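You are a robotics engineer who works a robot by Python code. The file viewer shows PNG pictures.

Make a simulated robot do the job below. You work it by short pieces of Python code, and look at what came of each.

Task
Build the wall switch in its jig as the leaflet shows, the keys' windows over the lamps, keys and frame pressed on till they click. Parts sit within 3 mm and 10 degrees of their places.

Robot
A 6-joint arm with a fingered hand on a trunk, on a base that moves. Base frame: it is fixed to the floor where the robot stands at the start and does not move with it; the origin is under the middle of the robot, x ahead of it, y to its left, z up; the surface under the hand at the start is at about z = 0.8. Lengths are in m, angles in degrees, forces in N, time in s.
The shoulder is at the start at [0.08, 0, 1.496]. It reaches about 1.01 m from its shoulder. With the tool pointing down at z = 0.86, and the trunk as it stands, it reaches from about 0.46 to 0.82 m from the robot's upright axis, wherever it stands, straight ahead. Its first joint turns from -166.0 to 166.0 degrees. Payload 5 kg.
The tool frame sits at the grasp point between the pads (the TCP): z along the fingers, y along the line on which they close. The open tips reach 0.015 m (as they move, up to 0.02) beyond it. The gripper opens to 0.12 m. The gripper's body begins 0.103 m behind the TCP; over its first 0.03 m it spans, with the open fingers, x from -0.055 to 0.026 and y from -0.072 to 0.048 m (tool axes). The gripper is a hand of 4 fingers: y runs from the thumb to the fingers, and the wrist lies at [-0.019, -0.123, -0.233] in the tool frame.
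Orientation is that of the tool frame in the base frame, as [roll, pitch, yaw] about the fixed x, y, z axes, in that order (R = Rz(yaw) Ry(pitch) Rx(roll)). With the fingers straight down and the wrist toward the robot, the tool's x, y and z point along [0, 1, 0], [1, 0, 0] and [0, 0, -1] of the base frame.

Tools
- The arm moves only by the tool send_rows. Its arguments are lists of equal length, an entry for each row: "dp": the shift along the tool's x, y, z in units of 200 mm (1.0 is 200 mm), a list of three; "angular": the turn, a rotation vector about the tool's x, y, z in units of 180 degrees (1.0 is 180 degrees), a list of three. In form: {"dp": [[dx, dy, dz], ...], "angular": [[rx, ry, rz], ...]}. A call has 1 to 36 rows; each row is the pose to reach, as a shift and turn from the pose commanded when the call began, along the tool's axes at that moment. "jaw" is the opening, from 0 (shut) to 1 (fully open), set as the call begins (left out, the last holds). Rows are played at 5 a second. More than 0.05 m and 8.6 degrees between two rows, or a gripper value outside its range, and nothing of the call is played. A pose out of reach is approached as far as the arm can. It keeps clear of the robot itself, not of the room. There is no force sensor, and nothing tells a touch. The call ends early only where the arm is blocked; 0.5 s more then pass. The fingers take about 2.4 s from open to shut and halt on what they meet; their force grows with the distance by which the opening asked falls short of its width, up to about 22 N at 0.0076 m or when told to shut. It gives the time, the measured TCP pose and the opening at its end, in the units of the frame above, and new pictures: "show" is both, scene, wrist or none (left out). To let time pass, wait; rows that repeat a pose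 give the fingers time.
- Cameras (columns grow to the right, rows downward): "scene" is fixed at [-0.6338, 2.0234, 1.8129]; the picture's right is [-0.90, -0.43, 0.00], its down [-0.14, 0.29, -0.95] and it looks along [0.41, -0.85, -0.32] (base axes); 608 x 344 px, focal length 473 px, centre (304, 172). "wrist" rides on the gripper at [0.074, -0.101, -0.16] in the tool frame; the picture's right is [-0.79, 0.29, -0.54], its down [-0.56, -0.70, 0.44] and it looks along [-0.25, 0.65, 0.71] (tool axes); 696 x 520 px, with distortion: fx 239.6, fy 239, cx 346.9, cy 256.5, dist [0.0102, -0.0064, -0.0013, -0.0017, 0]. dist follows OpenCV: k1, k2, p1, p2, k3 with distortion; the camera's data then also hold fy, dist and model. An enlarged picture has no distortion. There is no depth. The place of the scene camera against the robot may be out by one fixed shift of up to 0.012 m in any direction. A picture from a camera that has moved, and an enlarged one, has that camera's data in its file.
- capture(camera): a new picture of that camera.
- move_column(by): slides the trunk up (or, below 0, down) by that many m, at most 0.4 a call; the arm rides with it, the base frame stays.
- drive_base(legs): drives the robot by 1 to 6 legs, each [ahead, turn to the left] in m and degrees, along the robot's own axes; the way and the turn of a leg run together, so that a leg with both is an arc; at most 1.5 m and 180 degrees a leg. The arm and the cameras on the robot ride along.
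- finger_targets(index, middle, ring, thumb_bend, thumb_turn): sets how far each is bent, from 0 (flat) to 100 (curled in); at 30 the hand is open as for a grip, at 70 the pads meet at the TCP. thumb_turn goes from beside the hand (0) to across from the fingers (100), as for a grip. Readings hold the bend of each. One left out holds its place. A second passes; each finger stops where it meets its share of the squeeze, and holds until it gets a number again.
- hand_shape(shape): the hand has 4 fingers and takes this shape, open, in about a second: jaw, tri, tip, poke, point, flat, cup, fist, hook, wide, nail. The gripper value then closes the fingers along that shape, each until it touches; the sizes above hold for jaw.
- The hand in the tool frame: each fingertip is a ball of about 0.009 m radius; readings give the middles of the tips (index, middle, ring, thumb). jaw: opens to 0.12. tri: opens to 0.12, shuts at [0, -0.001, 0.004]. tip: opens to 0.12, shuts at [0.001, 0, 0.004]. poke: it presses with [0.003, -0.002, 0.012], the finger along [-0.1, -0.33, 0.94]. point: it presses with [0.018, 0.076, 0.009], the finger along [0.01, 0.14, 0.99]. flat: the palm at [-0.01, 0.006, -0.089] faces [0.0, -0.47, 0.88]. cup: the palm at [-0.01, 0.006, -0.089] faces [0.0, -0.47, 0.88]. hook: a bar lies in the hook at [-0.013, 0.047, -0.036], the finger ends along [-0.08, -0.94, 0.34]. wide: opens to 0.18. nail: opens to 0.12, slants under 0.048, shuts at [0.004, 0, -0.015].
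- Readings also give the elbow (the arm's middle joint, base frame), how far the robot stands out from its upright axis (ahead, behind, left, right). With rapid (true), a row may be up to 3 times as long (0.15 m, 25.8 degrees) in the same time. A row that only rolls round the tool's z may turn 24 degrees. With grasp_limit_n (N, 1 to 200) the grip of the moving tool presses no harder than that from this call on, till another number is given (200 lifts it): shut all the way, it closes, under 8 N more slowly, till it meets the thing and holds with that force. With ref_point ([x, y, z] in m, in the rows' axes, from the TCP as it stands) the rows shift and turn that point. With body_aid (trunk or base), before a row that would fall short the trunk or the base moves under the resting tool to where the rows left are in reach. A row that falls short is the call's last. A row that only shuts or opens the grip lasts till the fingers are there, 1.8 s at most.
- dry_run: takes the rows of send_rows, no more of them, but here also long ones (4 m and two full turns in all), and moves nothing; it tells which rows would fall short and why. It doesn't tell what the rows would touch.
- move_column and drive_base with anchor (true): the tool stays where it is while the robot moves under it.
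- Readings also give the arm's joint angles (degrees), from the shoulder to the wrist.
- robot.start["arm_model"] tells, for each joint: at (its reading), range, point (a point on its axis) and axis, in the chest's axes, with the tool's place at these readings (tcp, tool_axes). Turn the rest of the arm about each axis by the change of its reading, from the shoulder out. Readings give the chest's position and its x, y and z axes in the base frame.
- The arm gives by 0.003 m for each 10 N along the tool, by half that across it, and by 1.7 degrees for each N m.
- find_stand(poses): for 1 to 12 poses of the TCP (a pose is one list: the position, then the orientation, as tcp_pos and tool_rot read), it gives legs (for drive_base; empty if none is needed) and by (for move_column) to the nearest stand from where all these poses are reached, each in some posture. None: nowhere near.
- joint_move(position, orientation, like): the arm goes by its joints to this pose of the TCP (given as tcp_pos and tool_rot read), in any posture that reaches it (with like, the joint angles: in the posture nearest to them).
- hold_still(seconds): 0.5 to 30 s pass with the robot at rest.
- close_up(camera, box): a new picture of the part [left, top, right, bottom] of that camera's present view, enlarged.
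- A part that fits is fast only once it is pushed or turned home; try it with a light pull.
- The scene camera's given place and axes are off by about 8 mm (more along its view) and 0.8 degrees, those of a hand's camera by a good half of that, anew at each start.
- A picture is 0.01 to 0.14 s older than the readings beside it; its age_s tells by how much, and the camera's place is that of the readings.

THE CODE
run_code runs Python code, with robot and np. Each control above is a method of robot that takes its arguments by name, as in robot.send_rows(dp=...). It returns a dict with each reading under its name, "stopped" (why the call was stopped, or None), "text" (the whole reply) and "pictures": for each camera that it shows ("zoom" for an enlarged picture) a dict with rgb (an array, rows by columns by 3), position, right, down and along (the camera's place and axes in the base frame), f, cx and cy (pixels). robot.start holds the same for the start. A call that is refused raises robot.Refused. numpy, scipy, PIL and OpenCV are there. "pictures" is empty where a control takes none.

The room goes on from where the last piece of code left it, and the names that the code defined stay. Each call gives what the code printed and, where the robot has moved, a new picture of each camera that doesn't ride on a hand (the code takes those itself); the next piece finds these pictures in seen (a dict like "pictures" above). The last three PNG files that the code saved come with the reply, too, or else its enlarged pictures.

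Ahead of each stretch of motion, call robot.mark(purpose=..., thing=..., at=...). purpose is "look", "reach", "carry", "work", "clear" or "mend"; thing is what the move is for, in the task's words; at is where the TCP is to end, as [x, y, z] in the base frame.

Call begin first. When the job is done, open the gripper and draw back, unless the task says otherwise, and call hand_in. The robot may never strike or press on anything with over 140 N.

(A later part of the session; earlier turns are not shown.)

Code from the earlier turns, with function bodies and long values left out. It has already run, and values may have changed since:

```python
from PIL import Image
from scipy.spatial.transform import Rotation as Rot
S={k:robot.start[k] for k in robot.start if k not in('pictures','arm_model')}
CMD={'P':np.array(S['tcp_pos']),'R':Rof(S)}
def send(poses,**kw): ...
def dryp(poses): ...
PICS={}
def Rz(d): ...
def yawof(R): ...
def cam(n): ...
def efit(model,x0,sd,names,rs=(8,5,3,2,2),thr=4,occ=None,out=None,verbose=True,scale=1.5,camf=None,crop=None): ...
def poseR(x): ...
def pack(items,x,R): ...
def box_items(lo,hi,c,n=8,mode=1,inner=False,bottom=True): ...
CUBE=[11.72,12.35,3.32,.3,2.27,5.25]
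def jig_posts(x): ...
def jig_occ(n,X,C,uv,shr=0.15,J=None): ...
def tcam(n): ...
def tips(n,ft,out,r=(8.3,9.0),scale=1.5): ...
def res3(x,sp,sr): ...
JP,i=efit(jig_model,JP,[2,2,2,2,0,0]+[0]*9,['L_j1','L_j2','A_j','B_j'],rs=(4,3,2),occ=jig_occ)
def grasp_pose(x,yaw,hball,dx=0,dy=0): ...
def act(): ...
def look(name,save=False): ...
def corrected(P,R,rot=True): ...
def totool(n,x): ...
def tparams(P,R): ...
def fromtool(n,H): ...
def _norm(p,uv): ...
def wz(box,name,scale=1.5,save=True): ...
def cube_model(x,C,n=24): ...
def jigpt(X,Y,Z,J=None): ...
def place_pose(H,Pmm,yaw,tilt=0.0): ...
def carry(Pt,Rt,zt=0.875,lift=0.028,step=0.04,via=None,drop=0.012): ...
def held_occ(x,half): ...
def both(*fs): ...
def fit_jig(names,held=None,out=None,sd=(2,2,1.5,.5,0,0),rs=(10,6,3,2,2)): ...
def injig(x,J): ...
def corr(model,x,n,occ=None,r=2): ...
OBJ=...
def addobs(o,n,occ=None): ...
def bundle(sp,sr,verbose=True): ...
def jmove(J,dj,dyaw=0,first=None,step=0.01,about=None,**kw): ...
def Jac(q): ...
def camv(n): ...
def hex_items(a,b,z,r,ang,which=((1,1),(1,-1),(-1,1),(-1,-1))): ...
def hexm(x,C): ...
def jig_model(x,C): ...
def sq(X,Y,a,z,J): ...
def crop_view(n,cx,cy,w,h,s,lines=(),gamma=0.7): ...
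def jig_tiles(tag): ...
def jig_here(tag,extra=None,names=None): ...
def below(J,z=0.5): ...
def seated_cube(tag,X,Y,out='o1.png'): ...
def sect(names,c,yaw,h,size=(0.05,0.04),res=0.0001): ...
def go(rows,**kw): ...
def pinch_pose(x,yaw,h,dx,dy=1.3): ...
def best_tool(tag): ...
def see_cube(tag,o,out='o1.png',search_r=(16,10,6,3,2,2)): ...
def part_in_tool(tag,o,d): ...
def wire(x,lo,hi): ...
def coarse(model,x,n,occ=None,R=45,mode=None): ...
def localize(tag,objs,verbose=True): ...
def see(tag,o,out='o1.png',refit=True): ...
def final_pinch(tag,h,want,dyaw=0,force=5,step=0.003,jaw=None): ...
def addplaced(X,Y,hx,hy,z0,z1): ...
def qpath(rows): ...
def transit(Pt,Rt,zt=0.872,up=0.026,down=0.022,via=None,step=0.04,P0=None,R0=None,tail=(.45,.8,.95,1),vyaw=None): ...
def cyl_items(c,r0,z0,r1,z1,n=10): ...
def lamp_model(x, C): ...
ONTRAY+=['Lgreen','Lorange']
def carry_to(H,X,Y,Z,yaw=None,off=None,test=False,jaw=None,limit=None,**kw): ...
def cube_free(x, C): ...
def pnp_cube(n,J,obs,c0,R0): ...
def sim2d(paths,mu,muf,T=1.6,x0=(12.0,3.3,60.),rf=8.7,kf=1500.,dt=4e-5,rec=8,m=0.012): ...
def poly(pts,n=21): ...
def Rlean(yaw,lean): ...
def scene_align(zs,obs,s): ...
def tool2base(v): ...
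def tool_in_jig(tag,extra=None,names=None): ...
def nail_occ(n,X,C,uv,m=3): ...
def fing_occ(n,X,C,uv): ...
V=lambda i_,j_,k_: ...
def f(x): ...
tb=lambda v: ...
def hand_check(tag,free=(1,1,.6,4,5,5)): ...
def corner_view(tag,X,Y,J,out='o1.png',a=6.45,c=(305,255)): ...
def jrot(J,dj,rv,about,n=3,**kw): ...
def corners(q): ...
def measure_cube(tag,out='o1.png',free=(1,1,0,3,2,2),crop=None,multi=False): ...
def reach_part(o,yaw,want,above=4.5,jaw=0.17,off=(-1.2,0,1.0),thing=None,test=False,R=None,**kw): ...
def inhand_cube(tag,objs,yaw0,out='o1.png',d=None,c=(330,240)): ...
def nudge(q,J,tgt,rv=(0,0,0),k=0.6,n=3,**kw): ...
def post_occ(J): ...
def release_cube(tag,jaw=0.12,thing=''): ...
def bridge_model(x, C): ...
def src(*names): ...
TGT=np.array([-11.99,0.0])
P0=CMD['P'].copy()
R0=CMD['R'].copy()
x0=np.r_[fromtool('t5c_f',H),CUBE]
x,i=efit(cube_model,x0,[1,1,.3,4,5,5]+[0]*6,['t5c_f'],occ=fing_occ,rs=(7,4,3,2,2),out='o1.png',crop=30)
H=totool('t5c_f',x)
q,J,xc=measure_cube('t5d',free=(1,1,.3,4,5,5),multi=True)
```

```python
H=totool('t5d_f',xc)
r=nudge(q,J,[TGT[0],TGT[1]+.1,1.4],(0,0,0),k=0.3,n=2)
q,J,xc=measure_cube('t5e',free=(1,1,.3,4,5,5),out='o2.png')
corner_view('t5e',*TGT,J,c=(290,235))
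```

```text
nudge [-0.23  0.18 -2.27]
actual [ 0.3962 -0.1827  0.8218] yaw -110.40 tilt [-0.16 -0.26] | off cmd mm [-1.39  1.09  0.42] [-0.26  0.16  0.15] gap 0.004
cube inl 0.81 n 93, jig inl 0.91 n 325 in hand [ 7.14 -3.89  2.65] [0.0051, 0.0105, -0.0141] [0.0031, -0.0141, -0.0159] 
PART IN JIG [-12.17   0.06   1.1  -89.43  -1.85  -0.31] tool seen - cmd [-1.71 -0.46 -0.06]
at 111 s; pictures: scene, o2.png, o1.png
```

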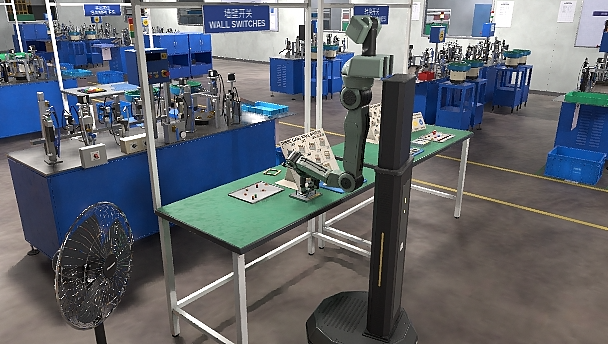

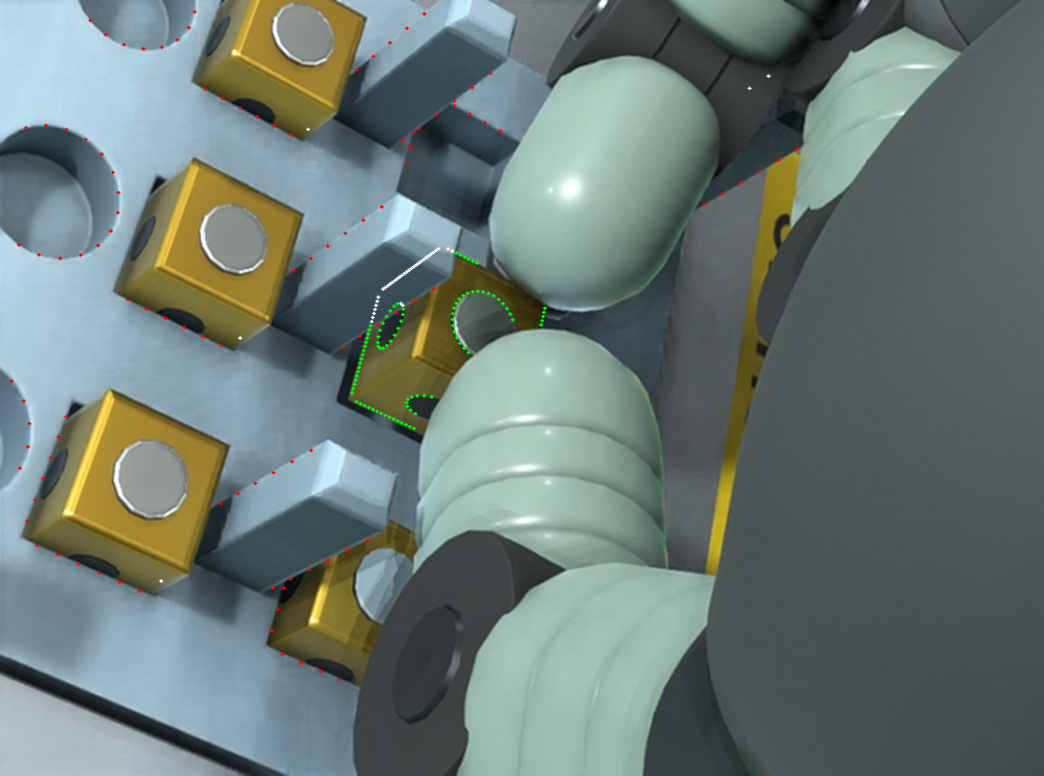

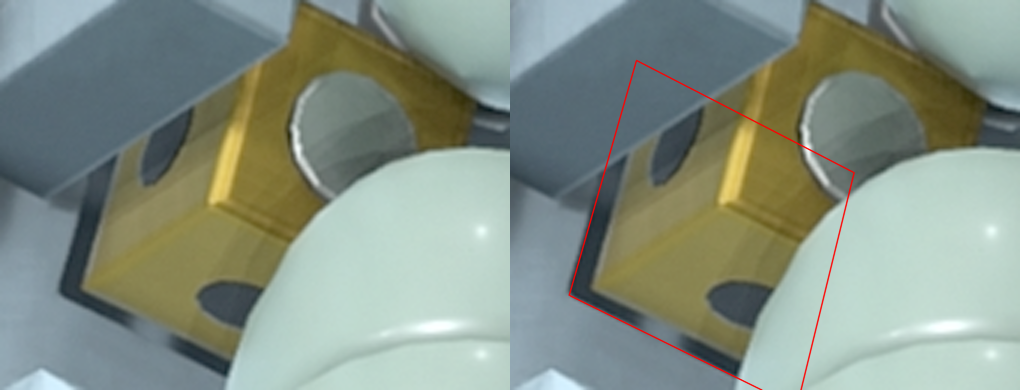

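```python
H=totool('t5e_f',xc)
r=jrot(J,[0.1,0,-3.1],(0,0,0),H[0],n=2)
q,J,xc=measure_cube('t5f',free=(1,1,.3,4,5,5),out=None)
corner_view('t5f',*TGT,J,c=(290,235))
```

```text
actual [ 0.3969 -0.1834  0.8184] yaw -110.47 tilt [-0.14 -0.23] | off cmd mm [-0.81  0.41  0.15] [-0.23  0.14  0.09] gap 0.0039
cube inl 0.91 n 55, jig inl 0.89 n 334 in hand [ 7.58 -4.06  2.68] [0.0061, 0.011, -0.014] [0.0033, -0.014, -0.017] 
PART IN JIG [-11.9    0.16  -2.09 -91.35  -6.1    2.7 ] tool seen - cmd [-1.98 -0.45 -0.11]
at 112 s; pictures: scene, o1.png
```

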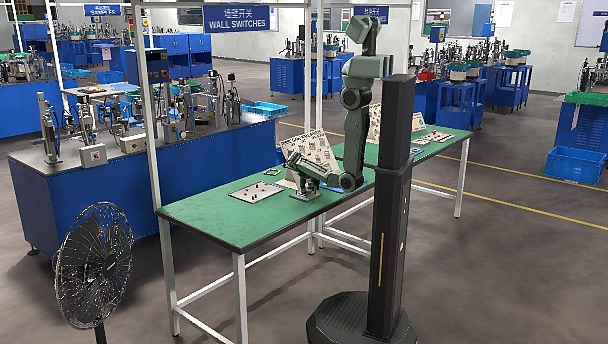

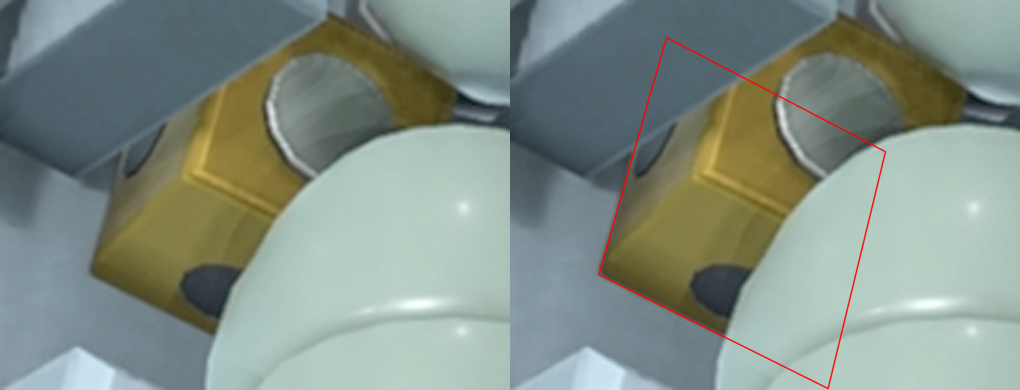

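```python
oc=both(fing_occ,below(J,0.1),lambda n,X,C,uv:jig_occ(n,X,C,uv,J=J))
for z in(-2.2,-1.2,-.2):
    y=xc.copy();C=cam('t5f_f')['position']*1000;y[:3]=C+(xc[:3]-C)*((J[2]+z-C[2])/(xc[2]-C[2]))
    x,i=efit(cube_model,y,[1,1,1.,4,6,6]+[0]*6,['t5f_f'],occ=oc,rs=(6,4,3,2,2),verbose=False)
    print(injig(x,J).round(2),i['n'],i['inl'],i['med'],i['sd'].round(2))
A=crop_view('t5e_f',300,235,170,130,3);B=crop_view('t5f_f',300,235,170,130,3,wire(x,[-5.86,-5.86,0],[5.86,5.86,12.35]));Cc=crop_view('t5f_f',300,235,170,130,3)
Image.fromarray(np.hstack([A,Cc,B])).save('o1.png')
Image.fromarray(PICS['t5f_f']['rgb']).save('o2.png')
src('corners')
```

```text
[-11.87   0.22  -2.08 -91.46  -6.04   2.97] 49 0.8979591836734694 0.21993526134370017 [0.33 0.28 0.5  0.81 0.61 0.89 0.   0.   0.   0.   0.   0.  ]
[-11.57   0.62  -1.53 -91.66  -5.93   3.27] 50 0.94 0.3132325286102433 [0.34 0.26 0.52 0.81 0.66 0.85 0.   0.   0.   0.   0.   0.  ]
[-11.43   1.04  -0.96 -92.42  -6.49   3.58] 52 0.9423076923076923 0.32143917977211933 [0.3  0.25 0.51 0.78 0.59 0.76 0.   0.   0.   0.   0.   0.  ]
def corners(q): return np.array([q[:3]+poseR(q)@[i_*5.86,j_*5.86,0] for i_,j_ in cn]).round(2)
at 112 s; pictures: o1.png, o2.png
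```

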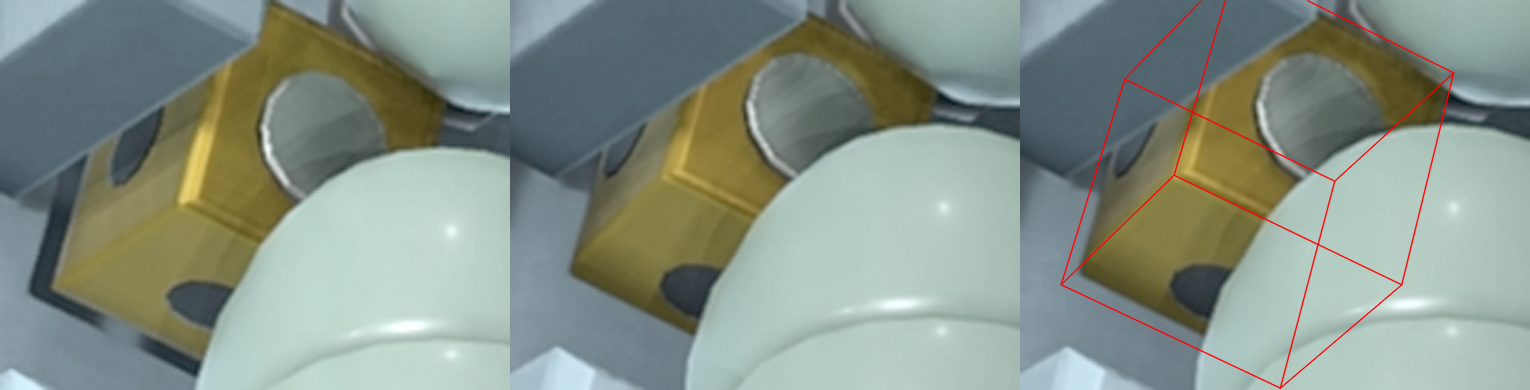

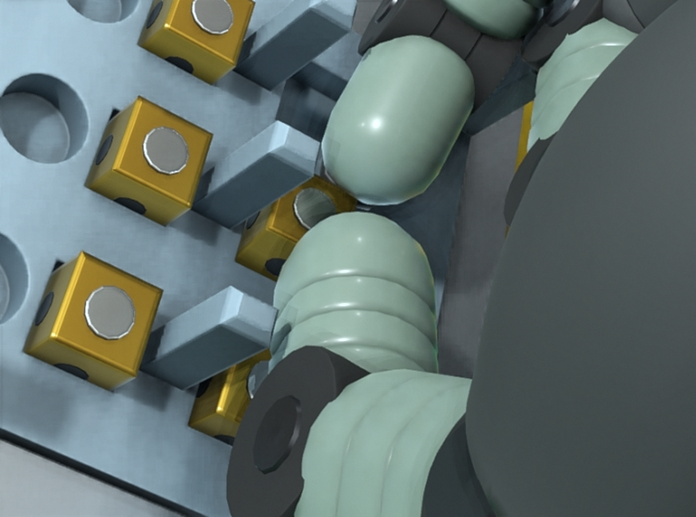

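```python
q=release_cube('t5g',thing='terminal')
Image.fromarray(PICS['t5g_f']['rgb']).save('o1.png')
```

```text
actual [ 0.397  -0.1835  0.8186] yaw -110.45 tilt [-0.11 -0.24] | off cmd mm [-0.7   0.35  0.31] [-0.24  0.11  0.11] gap 0.0151
seated: [-12.67   0.18  -5.76 -90.59  -1.09   1.6 ] n 65 inl 0.75 jig inl 0.89
tool seen - cmd [-1.84 -0.44  0.02] tool in jig [-19.69  -3.09   0.76]
at 113 s; pictures: scene, o2.png, o1.png
```

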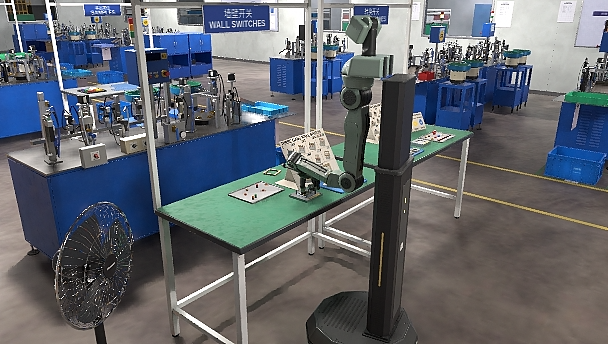

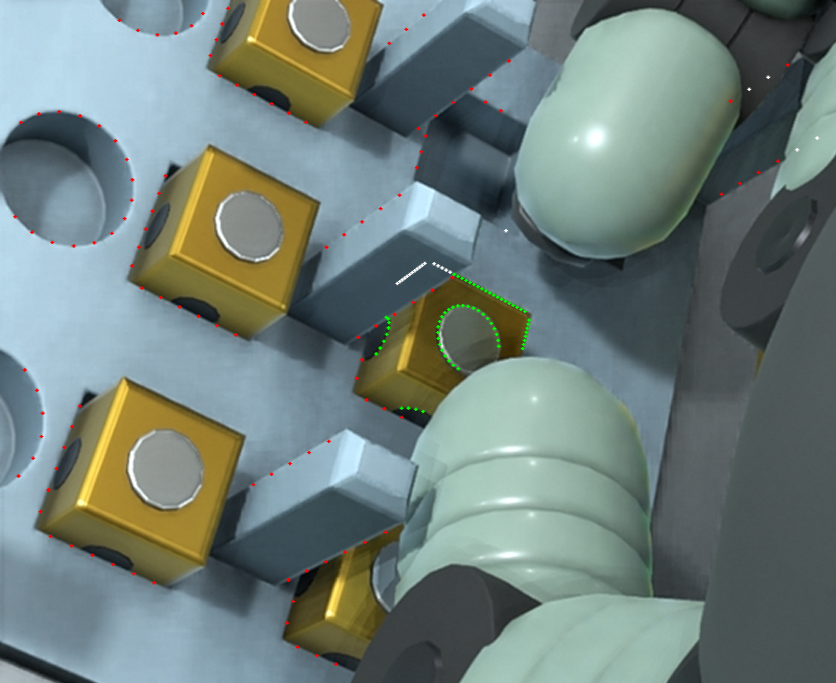

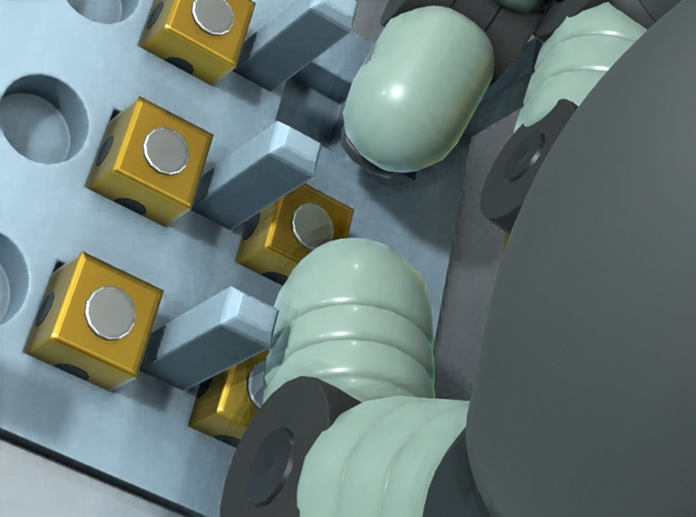

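```python
WANT=np.array([5.6,-2.2,2.4])
r=reach_part('T4',-43.9,WANT,jaw=0.12,thing='terminal',up=0.028,zt=(.855,.845),off=(-1.0,0.5,0.8))
h=see('t4a','T4')
```

```text
actual [ 0.7465 -0.1071  0.8133] yaw -43.76 tilt [-0.1  -0.37] | off cmd mm [-0.2   0.6   0.44] [-0.37  0.1   0.14] gap 0.0152
localize [('Lgreen', [0.5, -0.36]), ('B1', [0.41, -0.4]), ('B2', [0.35, -0.08])] d [-0.33  0.47  0.33] sd [0.11 0.16 0.24] res [-0.02  0.   -0.08  0.06  0.1  -0.07] seen-cmd [-0.53  1.07  0.77]
T4 n 146 inl 0.88 moved [ 0.   -0.07  0.   -0.76]
part in tool [ 4.86 -2.1   6.84] yaw diff 0.6 fing [0.0049, 0.0176, -0.0133] [0.0037, -0.017, -0.0159]
at 117 s; pictures: scene, o1.png
```

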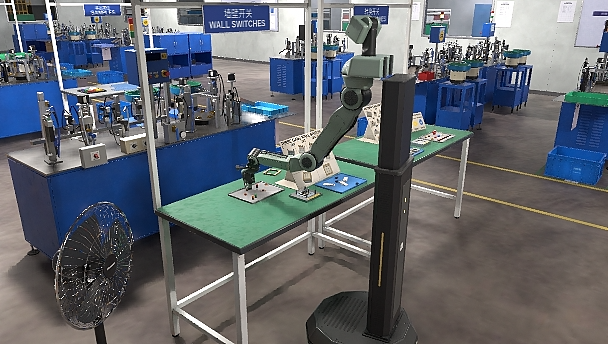

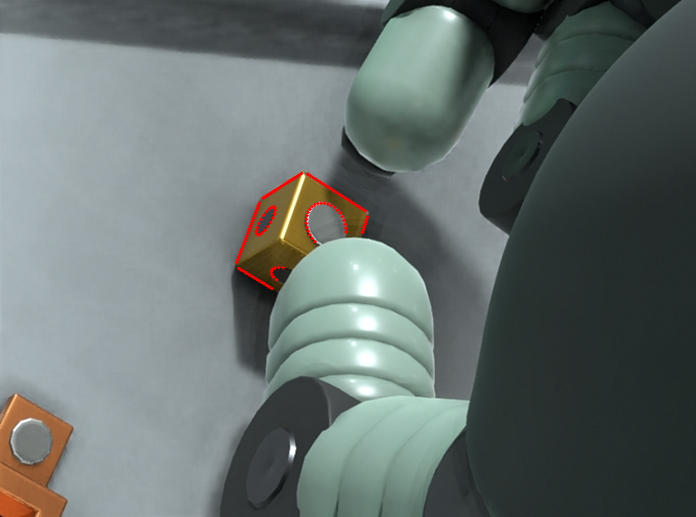

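```python
final_pinch('t4a',h,np.array([5.3,-2.2,2.4]),force=4)
ONTRAY.remove('T4')
H=inhand_cube('t4b',ONTRAY,OBJ['T4'][3],c=(310,235))
```

```text
part in tool [ 4.86 -2.1   6.84] want [ 5.3 -2.2  2.4]
down: tcp-cmd [-1.2  1.7  0.1] [0.0049, 0.0176, -0.0133] [0.0037, -0.017, -0.0159]
pinched 0.0056 [0.0048, 0.0111, -0.0149] [0.0038, -0.0136, -0.0167]
actual [ 0.7455 -0.1065  0.8079] yaw -43.78 tilt [-0.08 -0.28] | off cmd mm [-0.96  1.64 -0.53] [-0.28  0.08  0.12] gap 0.0056
localize [('Lgreen', [0.28, -0.08]), ('B1', [-0.04, -0.03]), ('B2', [0.23, 0.83])] d [0.13 0.42 1.1 ] sd [0.11 0.16 0.23] res [ 0.07  0.06 -0.1   0.07  0.04 -0.13] seen-cmd [-0.83  2.06  0.57]
fit [ 746.46 -100.76  805.64  -41.23   -0.18    1.53   11.72   12.35    3.32    0.3     2.27    5.25] n 99/99 inl 0.92 med 0.31 sd [0.04 0.06 0.   0.34 0.29 0.5  0.   0.   0.   0.   0.   0.  ]
H [ 4.81 -3.27  2.2 ] yaw in hand 2.5
at 118 s; pictures: scene, o1.png
```

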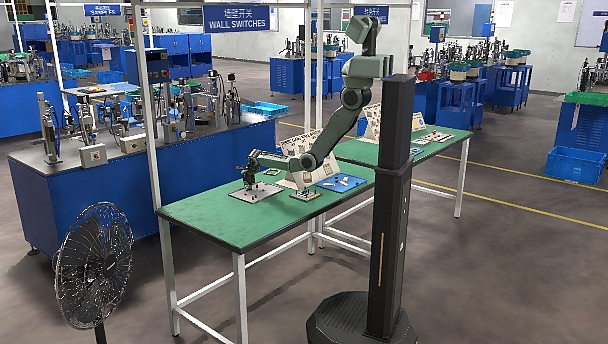

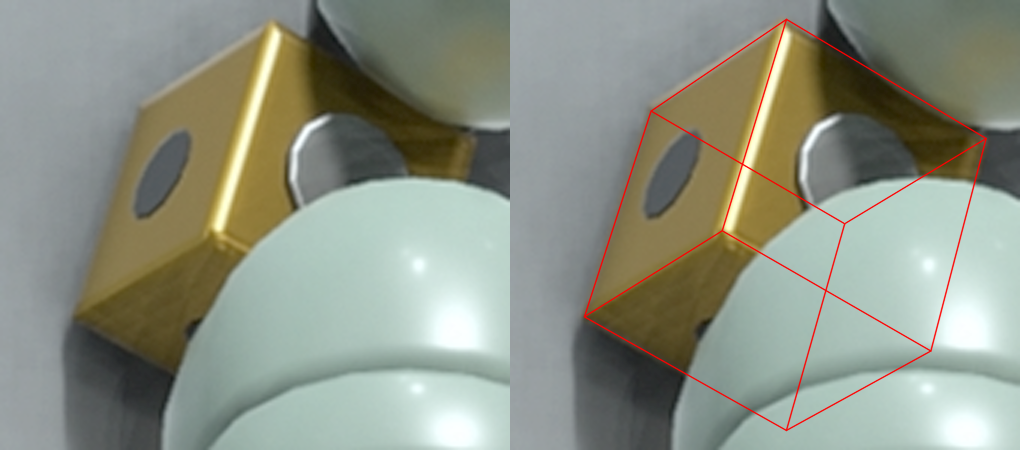

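```python
TGT=np.array([-11.99,-23.92]);OFF_J=np.array([-1.75,-.5,.4]);MEAN_OFF=np.array([-1.8,-.45,.2])
def carry_lean(H,X,Y,Z,yaw=None,rv=(0,0,0),test=False,**kw):
    Pt,Rt=place_pose(H,jigpt(X,Y,Z),JP[3]-90 if yaw is None else yaw);Rt=Rot.from_rotvec(poseR(JP)@np.radians(rv)).as_matrix()@Rz(-.15)@Rt
    Pt=(jigpt(X,Y,Z)-Rt@H[0])/1000
    kw.setdefault('tail',(.25,.6,.85,.96,1));kw.setdefault('down',(33-Z)/1000);kw.setdefault('up',.028)
    rows=transit(Pt-OFF_J/1000,Rt,**kw)
    if test: print(np.c_[[a for a,b in rows],[yawof(b) for a,b in rows],qpath(rows)].round(3));print(dryp(rows));return
    return go(rows)
robot.mark(purpose='carry',thing='terminal',at=(place_pose(H,jigpt(*TGT,-2),JP[3]-90)[0]).tolist())
r=carry_lean(H,TGT[0]-.6,TGT[1],5,rv=(0,-4.5,1),zt=(.842,.855),up=.02)
q,J,xc=measure_cube('t4c',free=(1,1,.3,4,5,5),multi=True)
```

```text
actual [ 0.3931 -0.2061  0.8256] yaw -106.38 tilt [ 4.22 -1.4 ] | off cmd mm [-0.46  1.33  1.67] [-0.29  0.14 -0.08] gap 0.0047
cube inl 0.84 n 112, jig inl 0.80 n 269 in hand [ 3.9  -4.19  2.24] [0.0048, 0.0111, -0.0149] [0.0019, -0.0145, -0.016] 
PART IN JIG [-12.25 -22.54   5.92 -87.31  -3.97   0.28] tool seen - cmd [-0.44 -0.38  1.46]
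at 122 s; pictures: scene, o1.png
```

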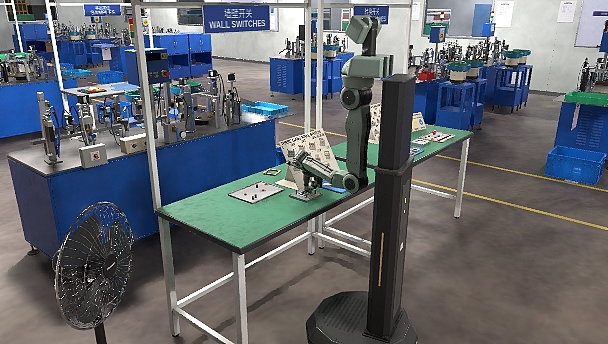

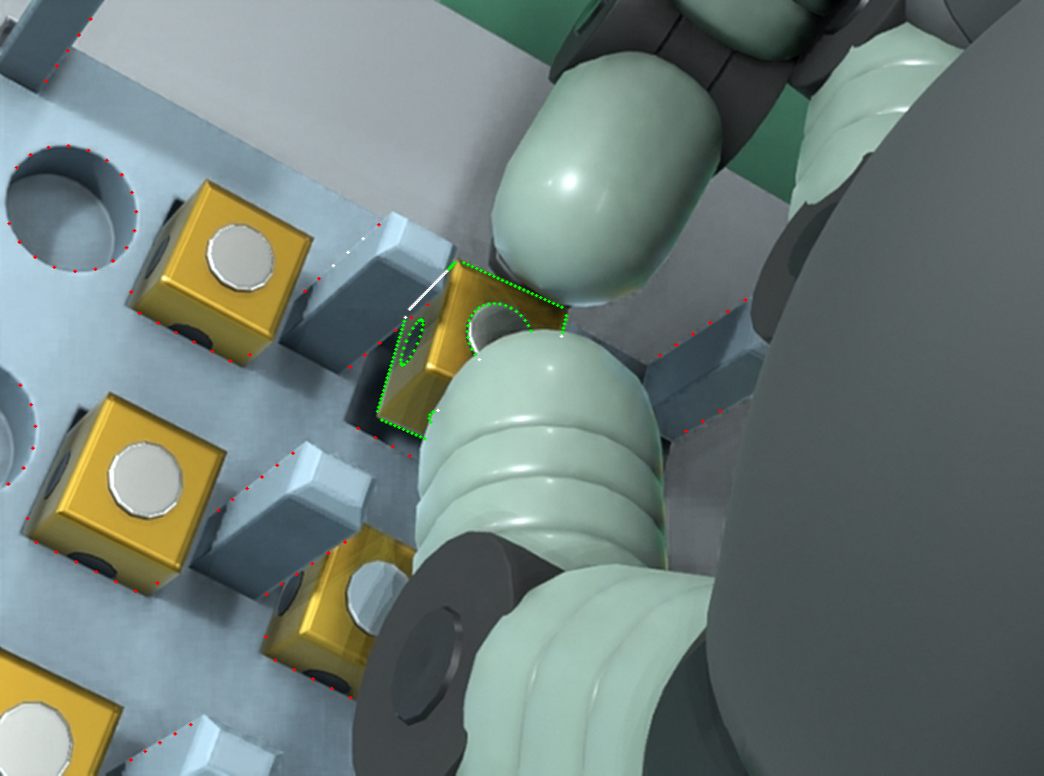

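```python
H=totool('t4c_f',xc)
r=nudge(q,J,[TGT[0]-.1,TGT[1]+.1,1.5],(0,0,-1.8),k=0.6,n=3)
q,J,xc=measure_cube('t4d',free=(1,1,.3,4,5,5),out='o2.png')
corner_view('t4d',*TGT,J,c=(300,245));print(corners(q))
```

```text
nudge [ 0.93 -1.04 -3.66]
actual [ 0.3933 -0.2072  0.8224] yaw -107.87 tilt [ 4.21 -1.55] | off cmd mm [-0.81  1.39  2.15] [-0.34  0.12  0.23] gap 0.0047
cube inl 0.82 n 106, jig inl 0.80 n 278 in hand [ 3.86 -3.65  2.44] [0.0048, 0.0111, -0.0149] [0.0019, -0.0145, -0.016] 
PART IN JIG [-12.68 -23.87   2.5  -88.17  -3.36  -2.13] tool seen - cmd [-1.65  0.16  1.91]
[[ -6.64 -29.54   2.37]
 [-18.34 -29.9    3.06]
 [-18.72 -18.2    2.62]
 [ -7.03 -17.84   1.94]]
at 123 s; pictures: scene, o2.png, o1.png
```

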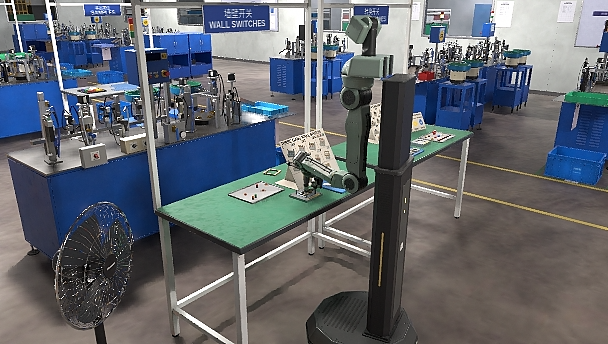

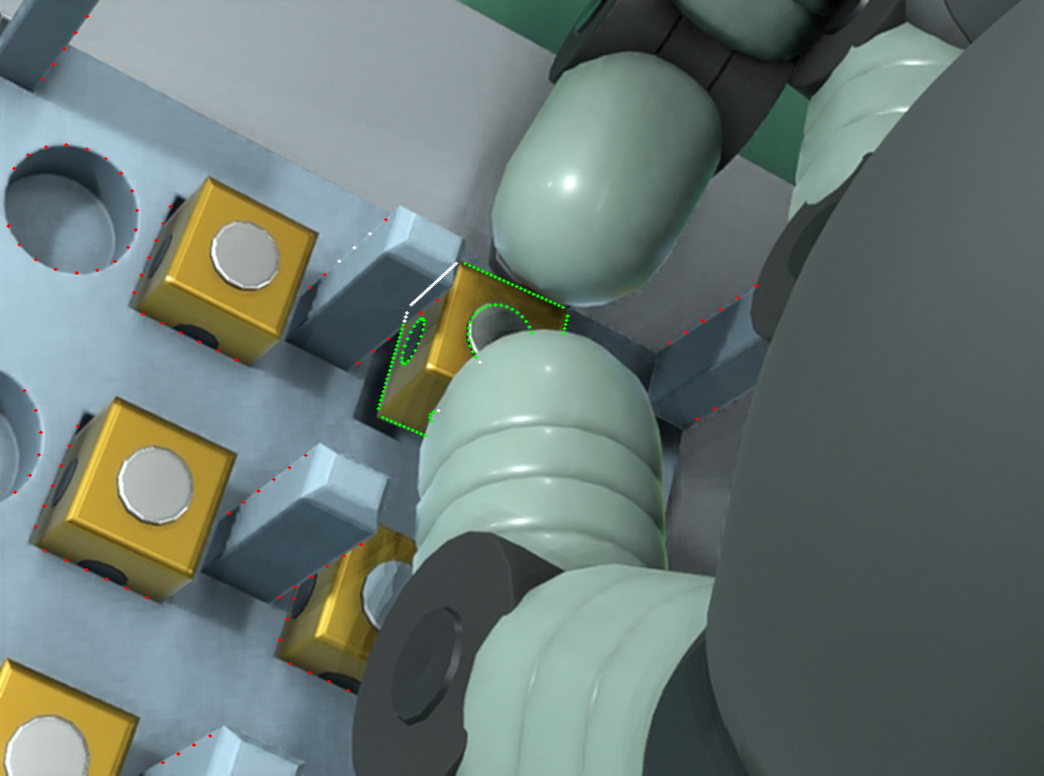

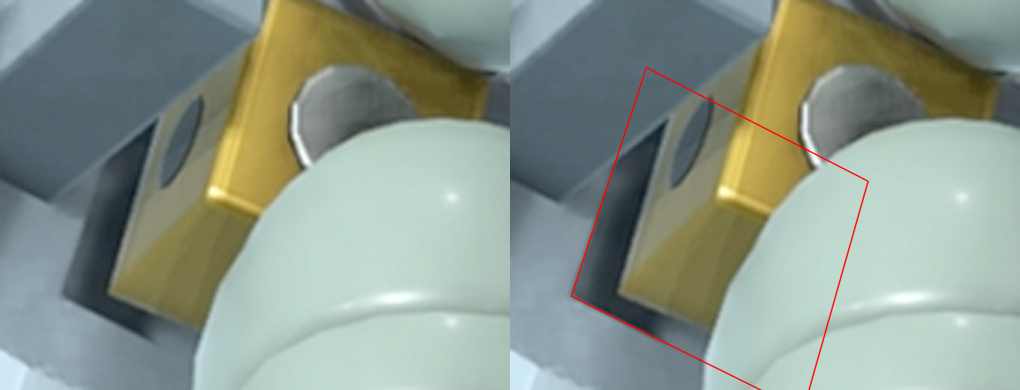

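```python
H=totool('t4d_f',xc)
r=jrot(J,[0.65,0,-1.3],(0,0,-0.5),H[0],n=2)
q,J,xc=measure_cube('t4e',free=(1,1,.3,4,5,5),out=None)
corner_view('t4e',*TGT,J,c=(300,245));print(corners(q))
```

```text
actual [ 0.393  -0.2082  0.8201] yaw -108.49 tilt [ 4.25 -1.68] | off cmd mm [-1.71  0.43  1.09] [-0.43  0.07  0.11] gap 0.0047
cube inl 0.81 n 105, jig inl 0.82 n 279 in hand [ 4.05 -3.86  2.44] [0.0048, 0.0111, -0.0149] [0.0019, -0.0145, -0.016] 
PART IN JIG [-12.39 -23.78   0.71 -89.46  -2.23  -0.37] tool seen - cmd [-2.23  0.21  1.41]
[[ -6.48 -29.58   0.52]
 [-18.19 -29.69   0.98]
 [-18.31 -17.97   0.9 ]
 [ -6.59 -17.86   0.45]]
at 124 s; pictures: scene, o1.png
```

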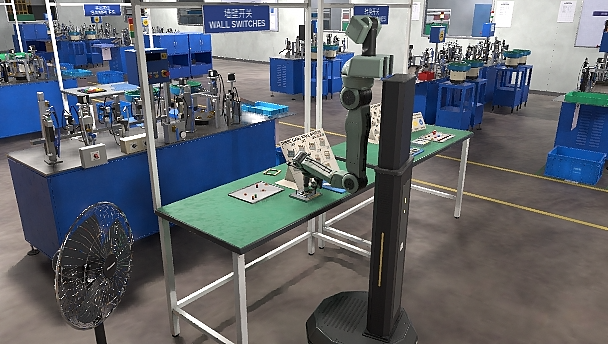

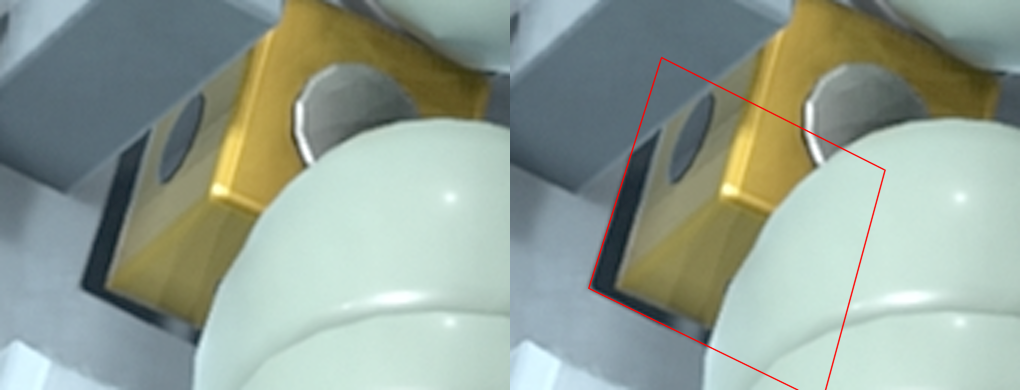

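```python
H=totool('t4e_f',xc)
r=jrot(J,[0.45,-0.05,-2.6],(0,0,0),H[0],n=2)
q,J,xc=measure_cube('t4f',free=(1,1,.3,4,5,5),out=None)
corner_view('t4f',*TGT,J,c=(300,245));print(corners(q))
```

```text
actual [ 0.3932 -0.2078  0.8177] yaw -108.39 tilt [ 4.15 -1.58] | off cmd mm [-1.89  1.01  1.31] [-0.33  0.17  0.22] gap 0.0047
cube inl 0.92 n 48, jig inl 0.86 n 238 in hand [ 3.46 -4.36  2.41] [0.0048, 0.0111, -0.0149] [0.0019, -0.0145, -0.016] 
PART IN JIG [-11.91 -23.29  -2.41 -90.98  -5.87   2.54] tool seen - cmd [-1.66  0.07  0.9 ]
[[ -6.2  -29.23  -3.27]
 [-17.85 -29.05  -2.07]
 [-17.63 -17.35  -1.55]
 [ -5.97 -17.52  -2.75]]
at 124 s; pictures: scene, o1.png
```

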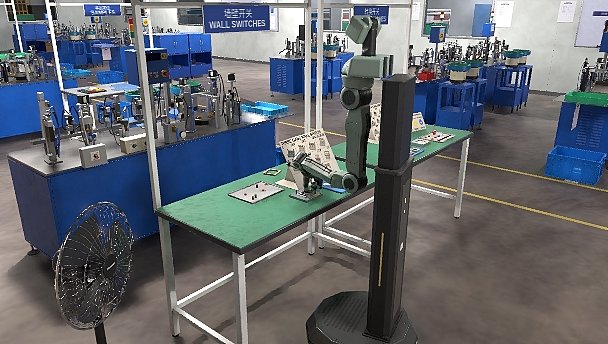

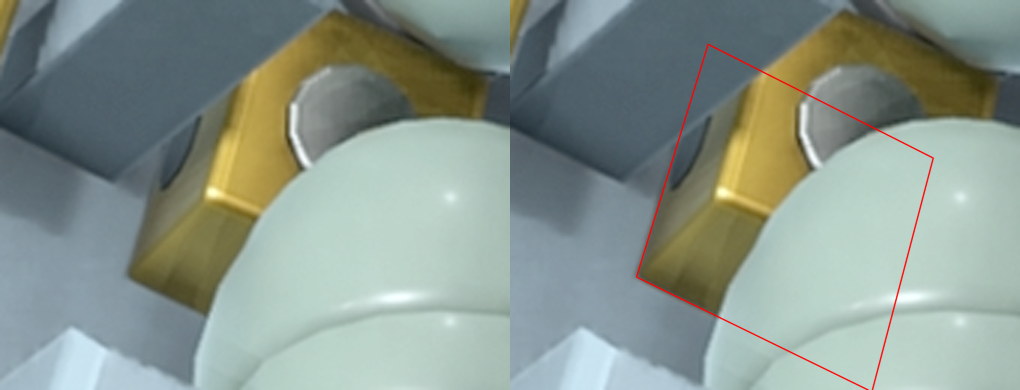

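```python
q=release_cube('t4g',thing='terminal')
Image.fromarray(PICS['t4g_f']['rgb']).save('o1.png')
print([k for k in PICS if not k.startswith('t')][:300])
```

```text
actual [ 0.3932 -0.2077  0.8177] yaw -108.38 tilt [ 4.16 -1.58] | off cmd mm [-1.96  1.1   1.3 ] [-0.33  0.16  0.22] gap 0.014
seated: [-12.51 -23.89  -5.58 -90.61  -1.14   1.37] n 64 inl 0.78 jig inl 0.85
tool seen - cmd [-1.82  0.2   0.66] tool in jig [-16.   -27.32  -0.49]
['s_a', 's_b', 's_c', 's_d', 's_f', 's', 'L', 'L1', 'L2', 'L3', 'L4', 'J1', 'L5', 'L_j1', 'L_j2', 'L_t', 'L_b', 'L_k', 'L_f', 'L_j3', 'L_jall', 'jaw_thumb', 'jaw_idx', 'L_nail', 'A', 'A_f', 'A2', 'A_a', 'A_b', 'A_c', 'A_j', 'A_j2', 'A_k', 'A_fr', 'A_f2', 'B', 'B_f', 'B_a', 'B_b', 'B_c', 'B_j', 'B_j2', 'B_r', 'C', 'C_f', 'C_a', 'C_b', 'C_t', 'D0', 'D', 'D_f', 'E', 'E_f', 'E_j', 'E_k', 'E_b', 'E_fr', 'E_t', 'E_j2', 'F', 'F_f', 'F_j', 'F2', 'F2_f', 'F2_j', 'F_j2', 'F3', 'F3_f', 'F3_j', 'F3_j2', 'G', 'G_f', 'G_j', 'G_j2', 'H', 'H_f', 'H_j', 'H_j2', 'I', 'I_f', 'I_j', 'I_j2', 'K', 'K_f', 'K_j', 'K_j2', 'M', 'M_f', 'M_T3', 'M_T4', 'M_T6', 'M_b2', 'M_b3', 'M_fr', 'N', 'N_T3', 'N_T4', 'N_f', 'O', 'O_f', 'O_T1', 'O_T3', 'O_T4', 'P', 'P_f', 'P_T1', 'P_T4', 'P_T6', 'Q', 'Q_T1', 'Q_T3', 'Q_T4', 'Q_f', 'R', 'R_T1', 'R_T3', 'R_T4', 'R_f', 'S', 'S_f', 'S_T1', 'S_T3', 'S_T4', 'U', 'U_T1', 'U_T3', 'U_T4', 'U_T5', 'U_f', 'V', 'V_T1', 'V_T3', 'V_T4', 'V_T5', 'V_f', 'W', 'W_f', 'W_j', 'W_j2', 'X', 'X_f', 'X_j', 'X_j2', 'Y', 'Y_f', 'Y_j', 'Y_j2', 'Z', 'Z_T3', 'Z_T4', 'Z_T5', 'Z_f', 'Z_b1', 'Z_b2', 'Z_fr', 'AA', 'AA_T1', 'AA_T4', 'AA_T5', 'AA_Lgreen', 'AA_Lorange', 'AA_f', 'AB', 'AB_T1', 'AB_T4', 'AB_T5', 'AB_Lgreen', 'AB_Lorange', 'AB_f', 'AC', 'AC_f', 'AC_j', 'AC_j2', 'AD', 'AD_f', 'AD_j', 'AD_j2', 'AE', 'AE_f', 'AE_j', 'AE_j2', 'AF', 'AF_f', 'AF_j',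 'AF_j2', 'AG', 'AG_f', 'AG_j', 'AG_j2', 'AH', 'AH_f', 'AH_j', 'AH_j2', 'AI', 'AI_f', 'AI_j', 'AI_j2', 'AJ', 'AJ_f', 'AJ_j', 'AJ_j2', 'AK', 'AK_f', 'AK_j', 'AK_j2', 'AL', 'AL_T1', 'AL_T4', 'AL_T5', 'AL_Lgreen', 'AL_Lorange', 'AL_f', 'AM', 'AM_T1', 'AM_T4', 'AM_T5', 'AM_Lgreen', 'AM_Lorange', 'AM_f', 'AN', 'AN_T1', 'AN_T4', 'AN_T5', 'AN_Lgreen', 'AN_Lorange', 'AN_f', 'AO', 'AO_T1', 'AO_T4', 'AO_T5', 'AO_Lgreen', 'AO_Lorange', 'AO_f', 'AP', 'AP_f', 'AQ', 'AQ_f', 'AQ_j', 'AQ_j2', 'AR', 'AR_f', 'AR_j', 'AR_j2', 'AS', 'AS_f', 'AS_j', 'AS_j2', 'AT', 'AT_f', 'AT_j', 'AT_j2', 'AU', 'AU_f', 'AU_j', 'AU_j2', 'AV', 'AV_f', 'AV_j', 'AV_j2', 'AW', 'AW_T4', 'AW_T5', 'AW_Lgreen', 'AW_Lorange', 'AW_f', 'AX', 'AX_T4', 'AX_T5', 'AX_Lgreen', 'AX_Lorange', 'AX_f', 'AY', 'AY_f', 'AY_j', 'AY_j2', 'AZ', 'AZ_f', 'AZ_j', 'AZ_j2', 'BA', 'BA_f', 'BA_j', 'BA_j2', 'BB', 'BB_f', 'BB_j', 'BB_j2']
at 126 s; pictures: scene, o2.png, o1.png
```

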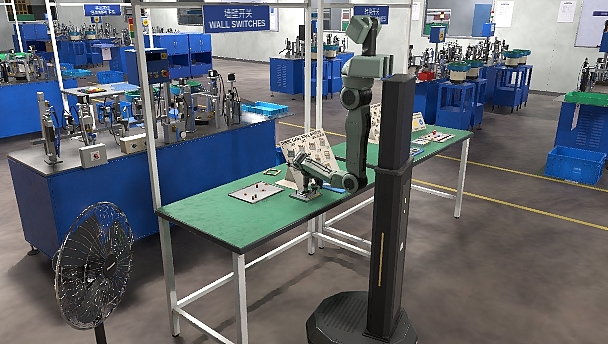

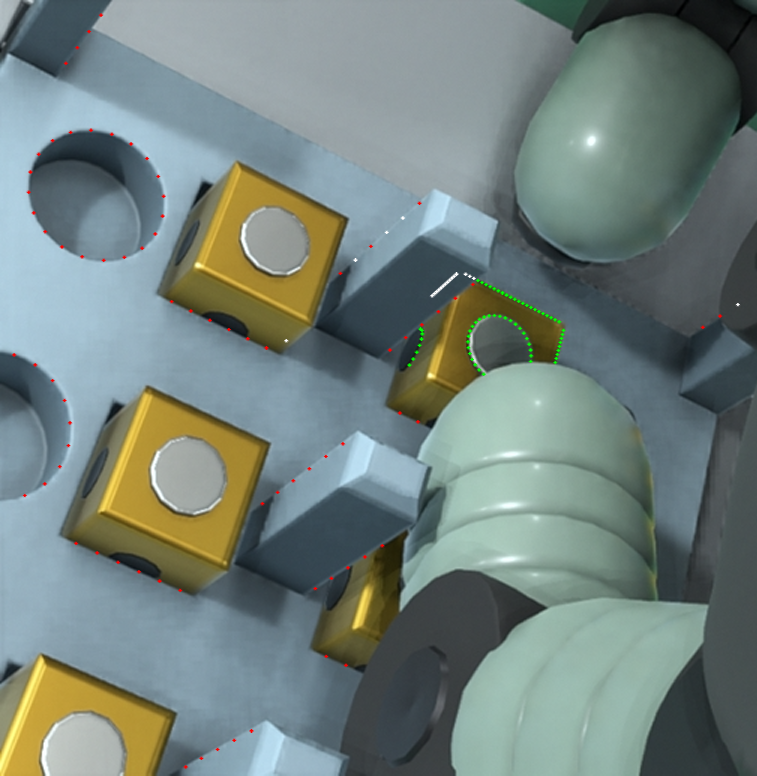

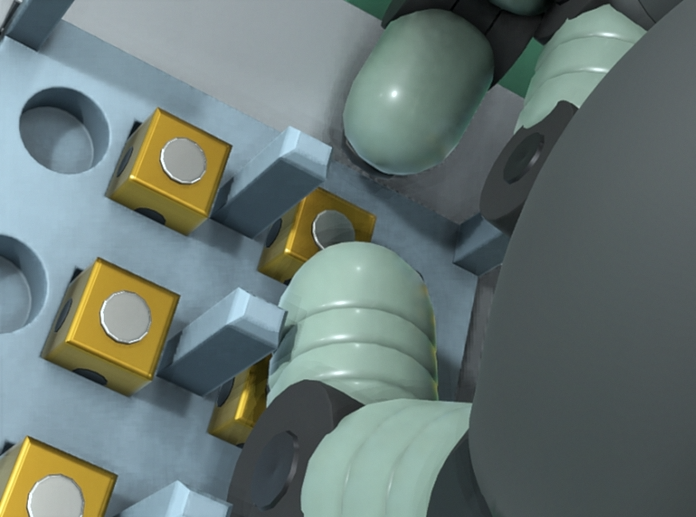

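```python
Image.fromarray(np.vstack([np.hstack([PICS['L1']['rgb'],PICS['L2']['rgb']]),np.hstack([PICS['L3']['rgb'],PICS['L4']['rgb']])])).save('o1.png') if all(PICS[k]['rgb'].shape==PICS['L1']['rgb'].shape for k in('L2','L3','L4')) else print([PICS[k]['rgb'].shape for k in('L1','L2','L3','L4','L5')])
Image.fromarray(PICS['t4g']['rgb']).resize((1392,1040),Image.LANCZOS).save('o2.png')
Image.fromarray(PICS['L5']['rgb']).save('o3.png')
```

```text
at 126 s; pictures: o1.png, o2.png, o3.png
```

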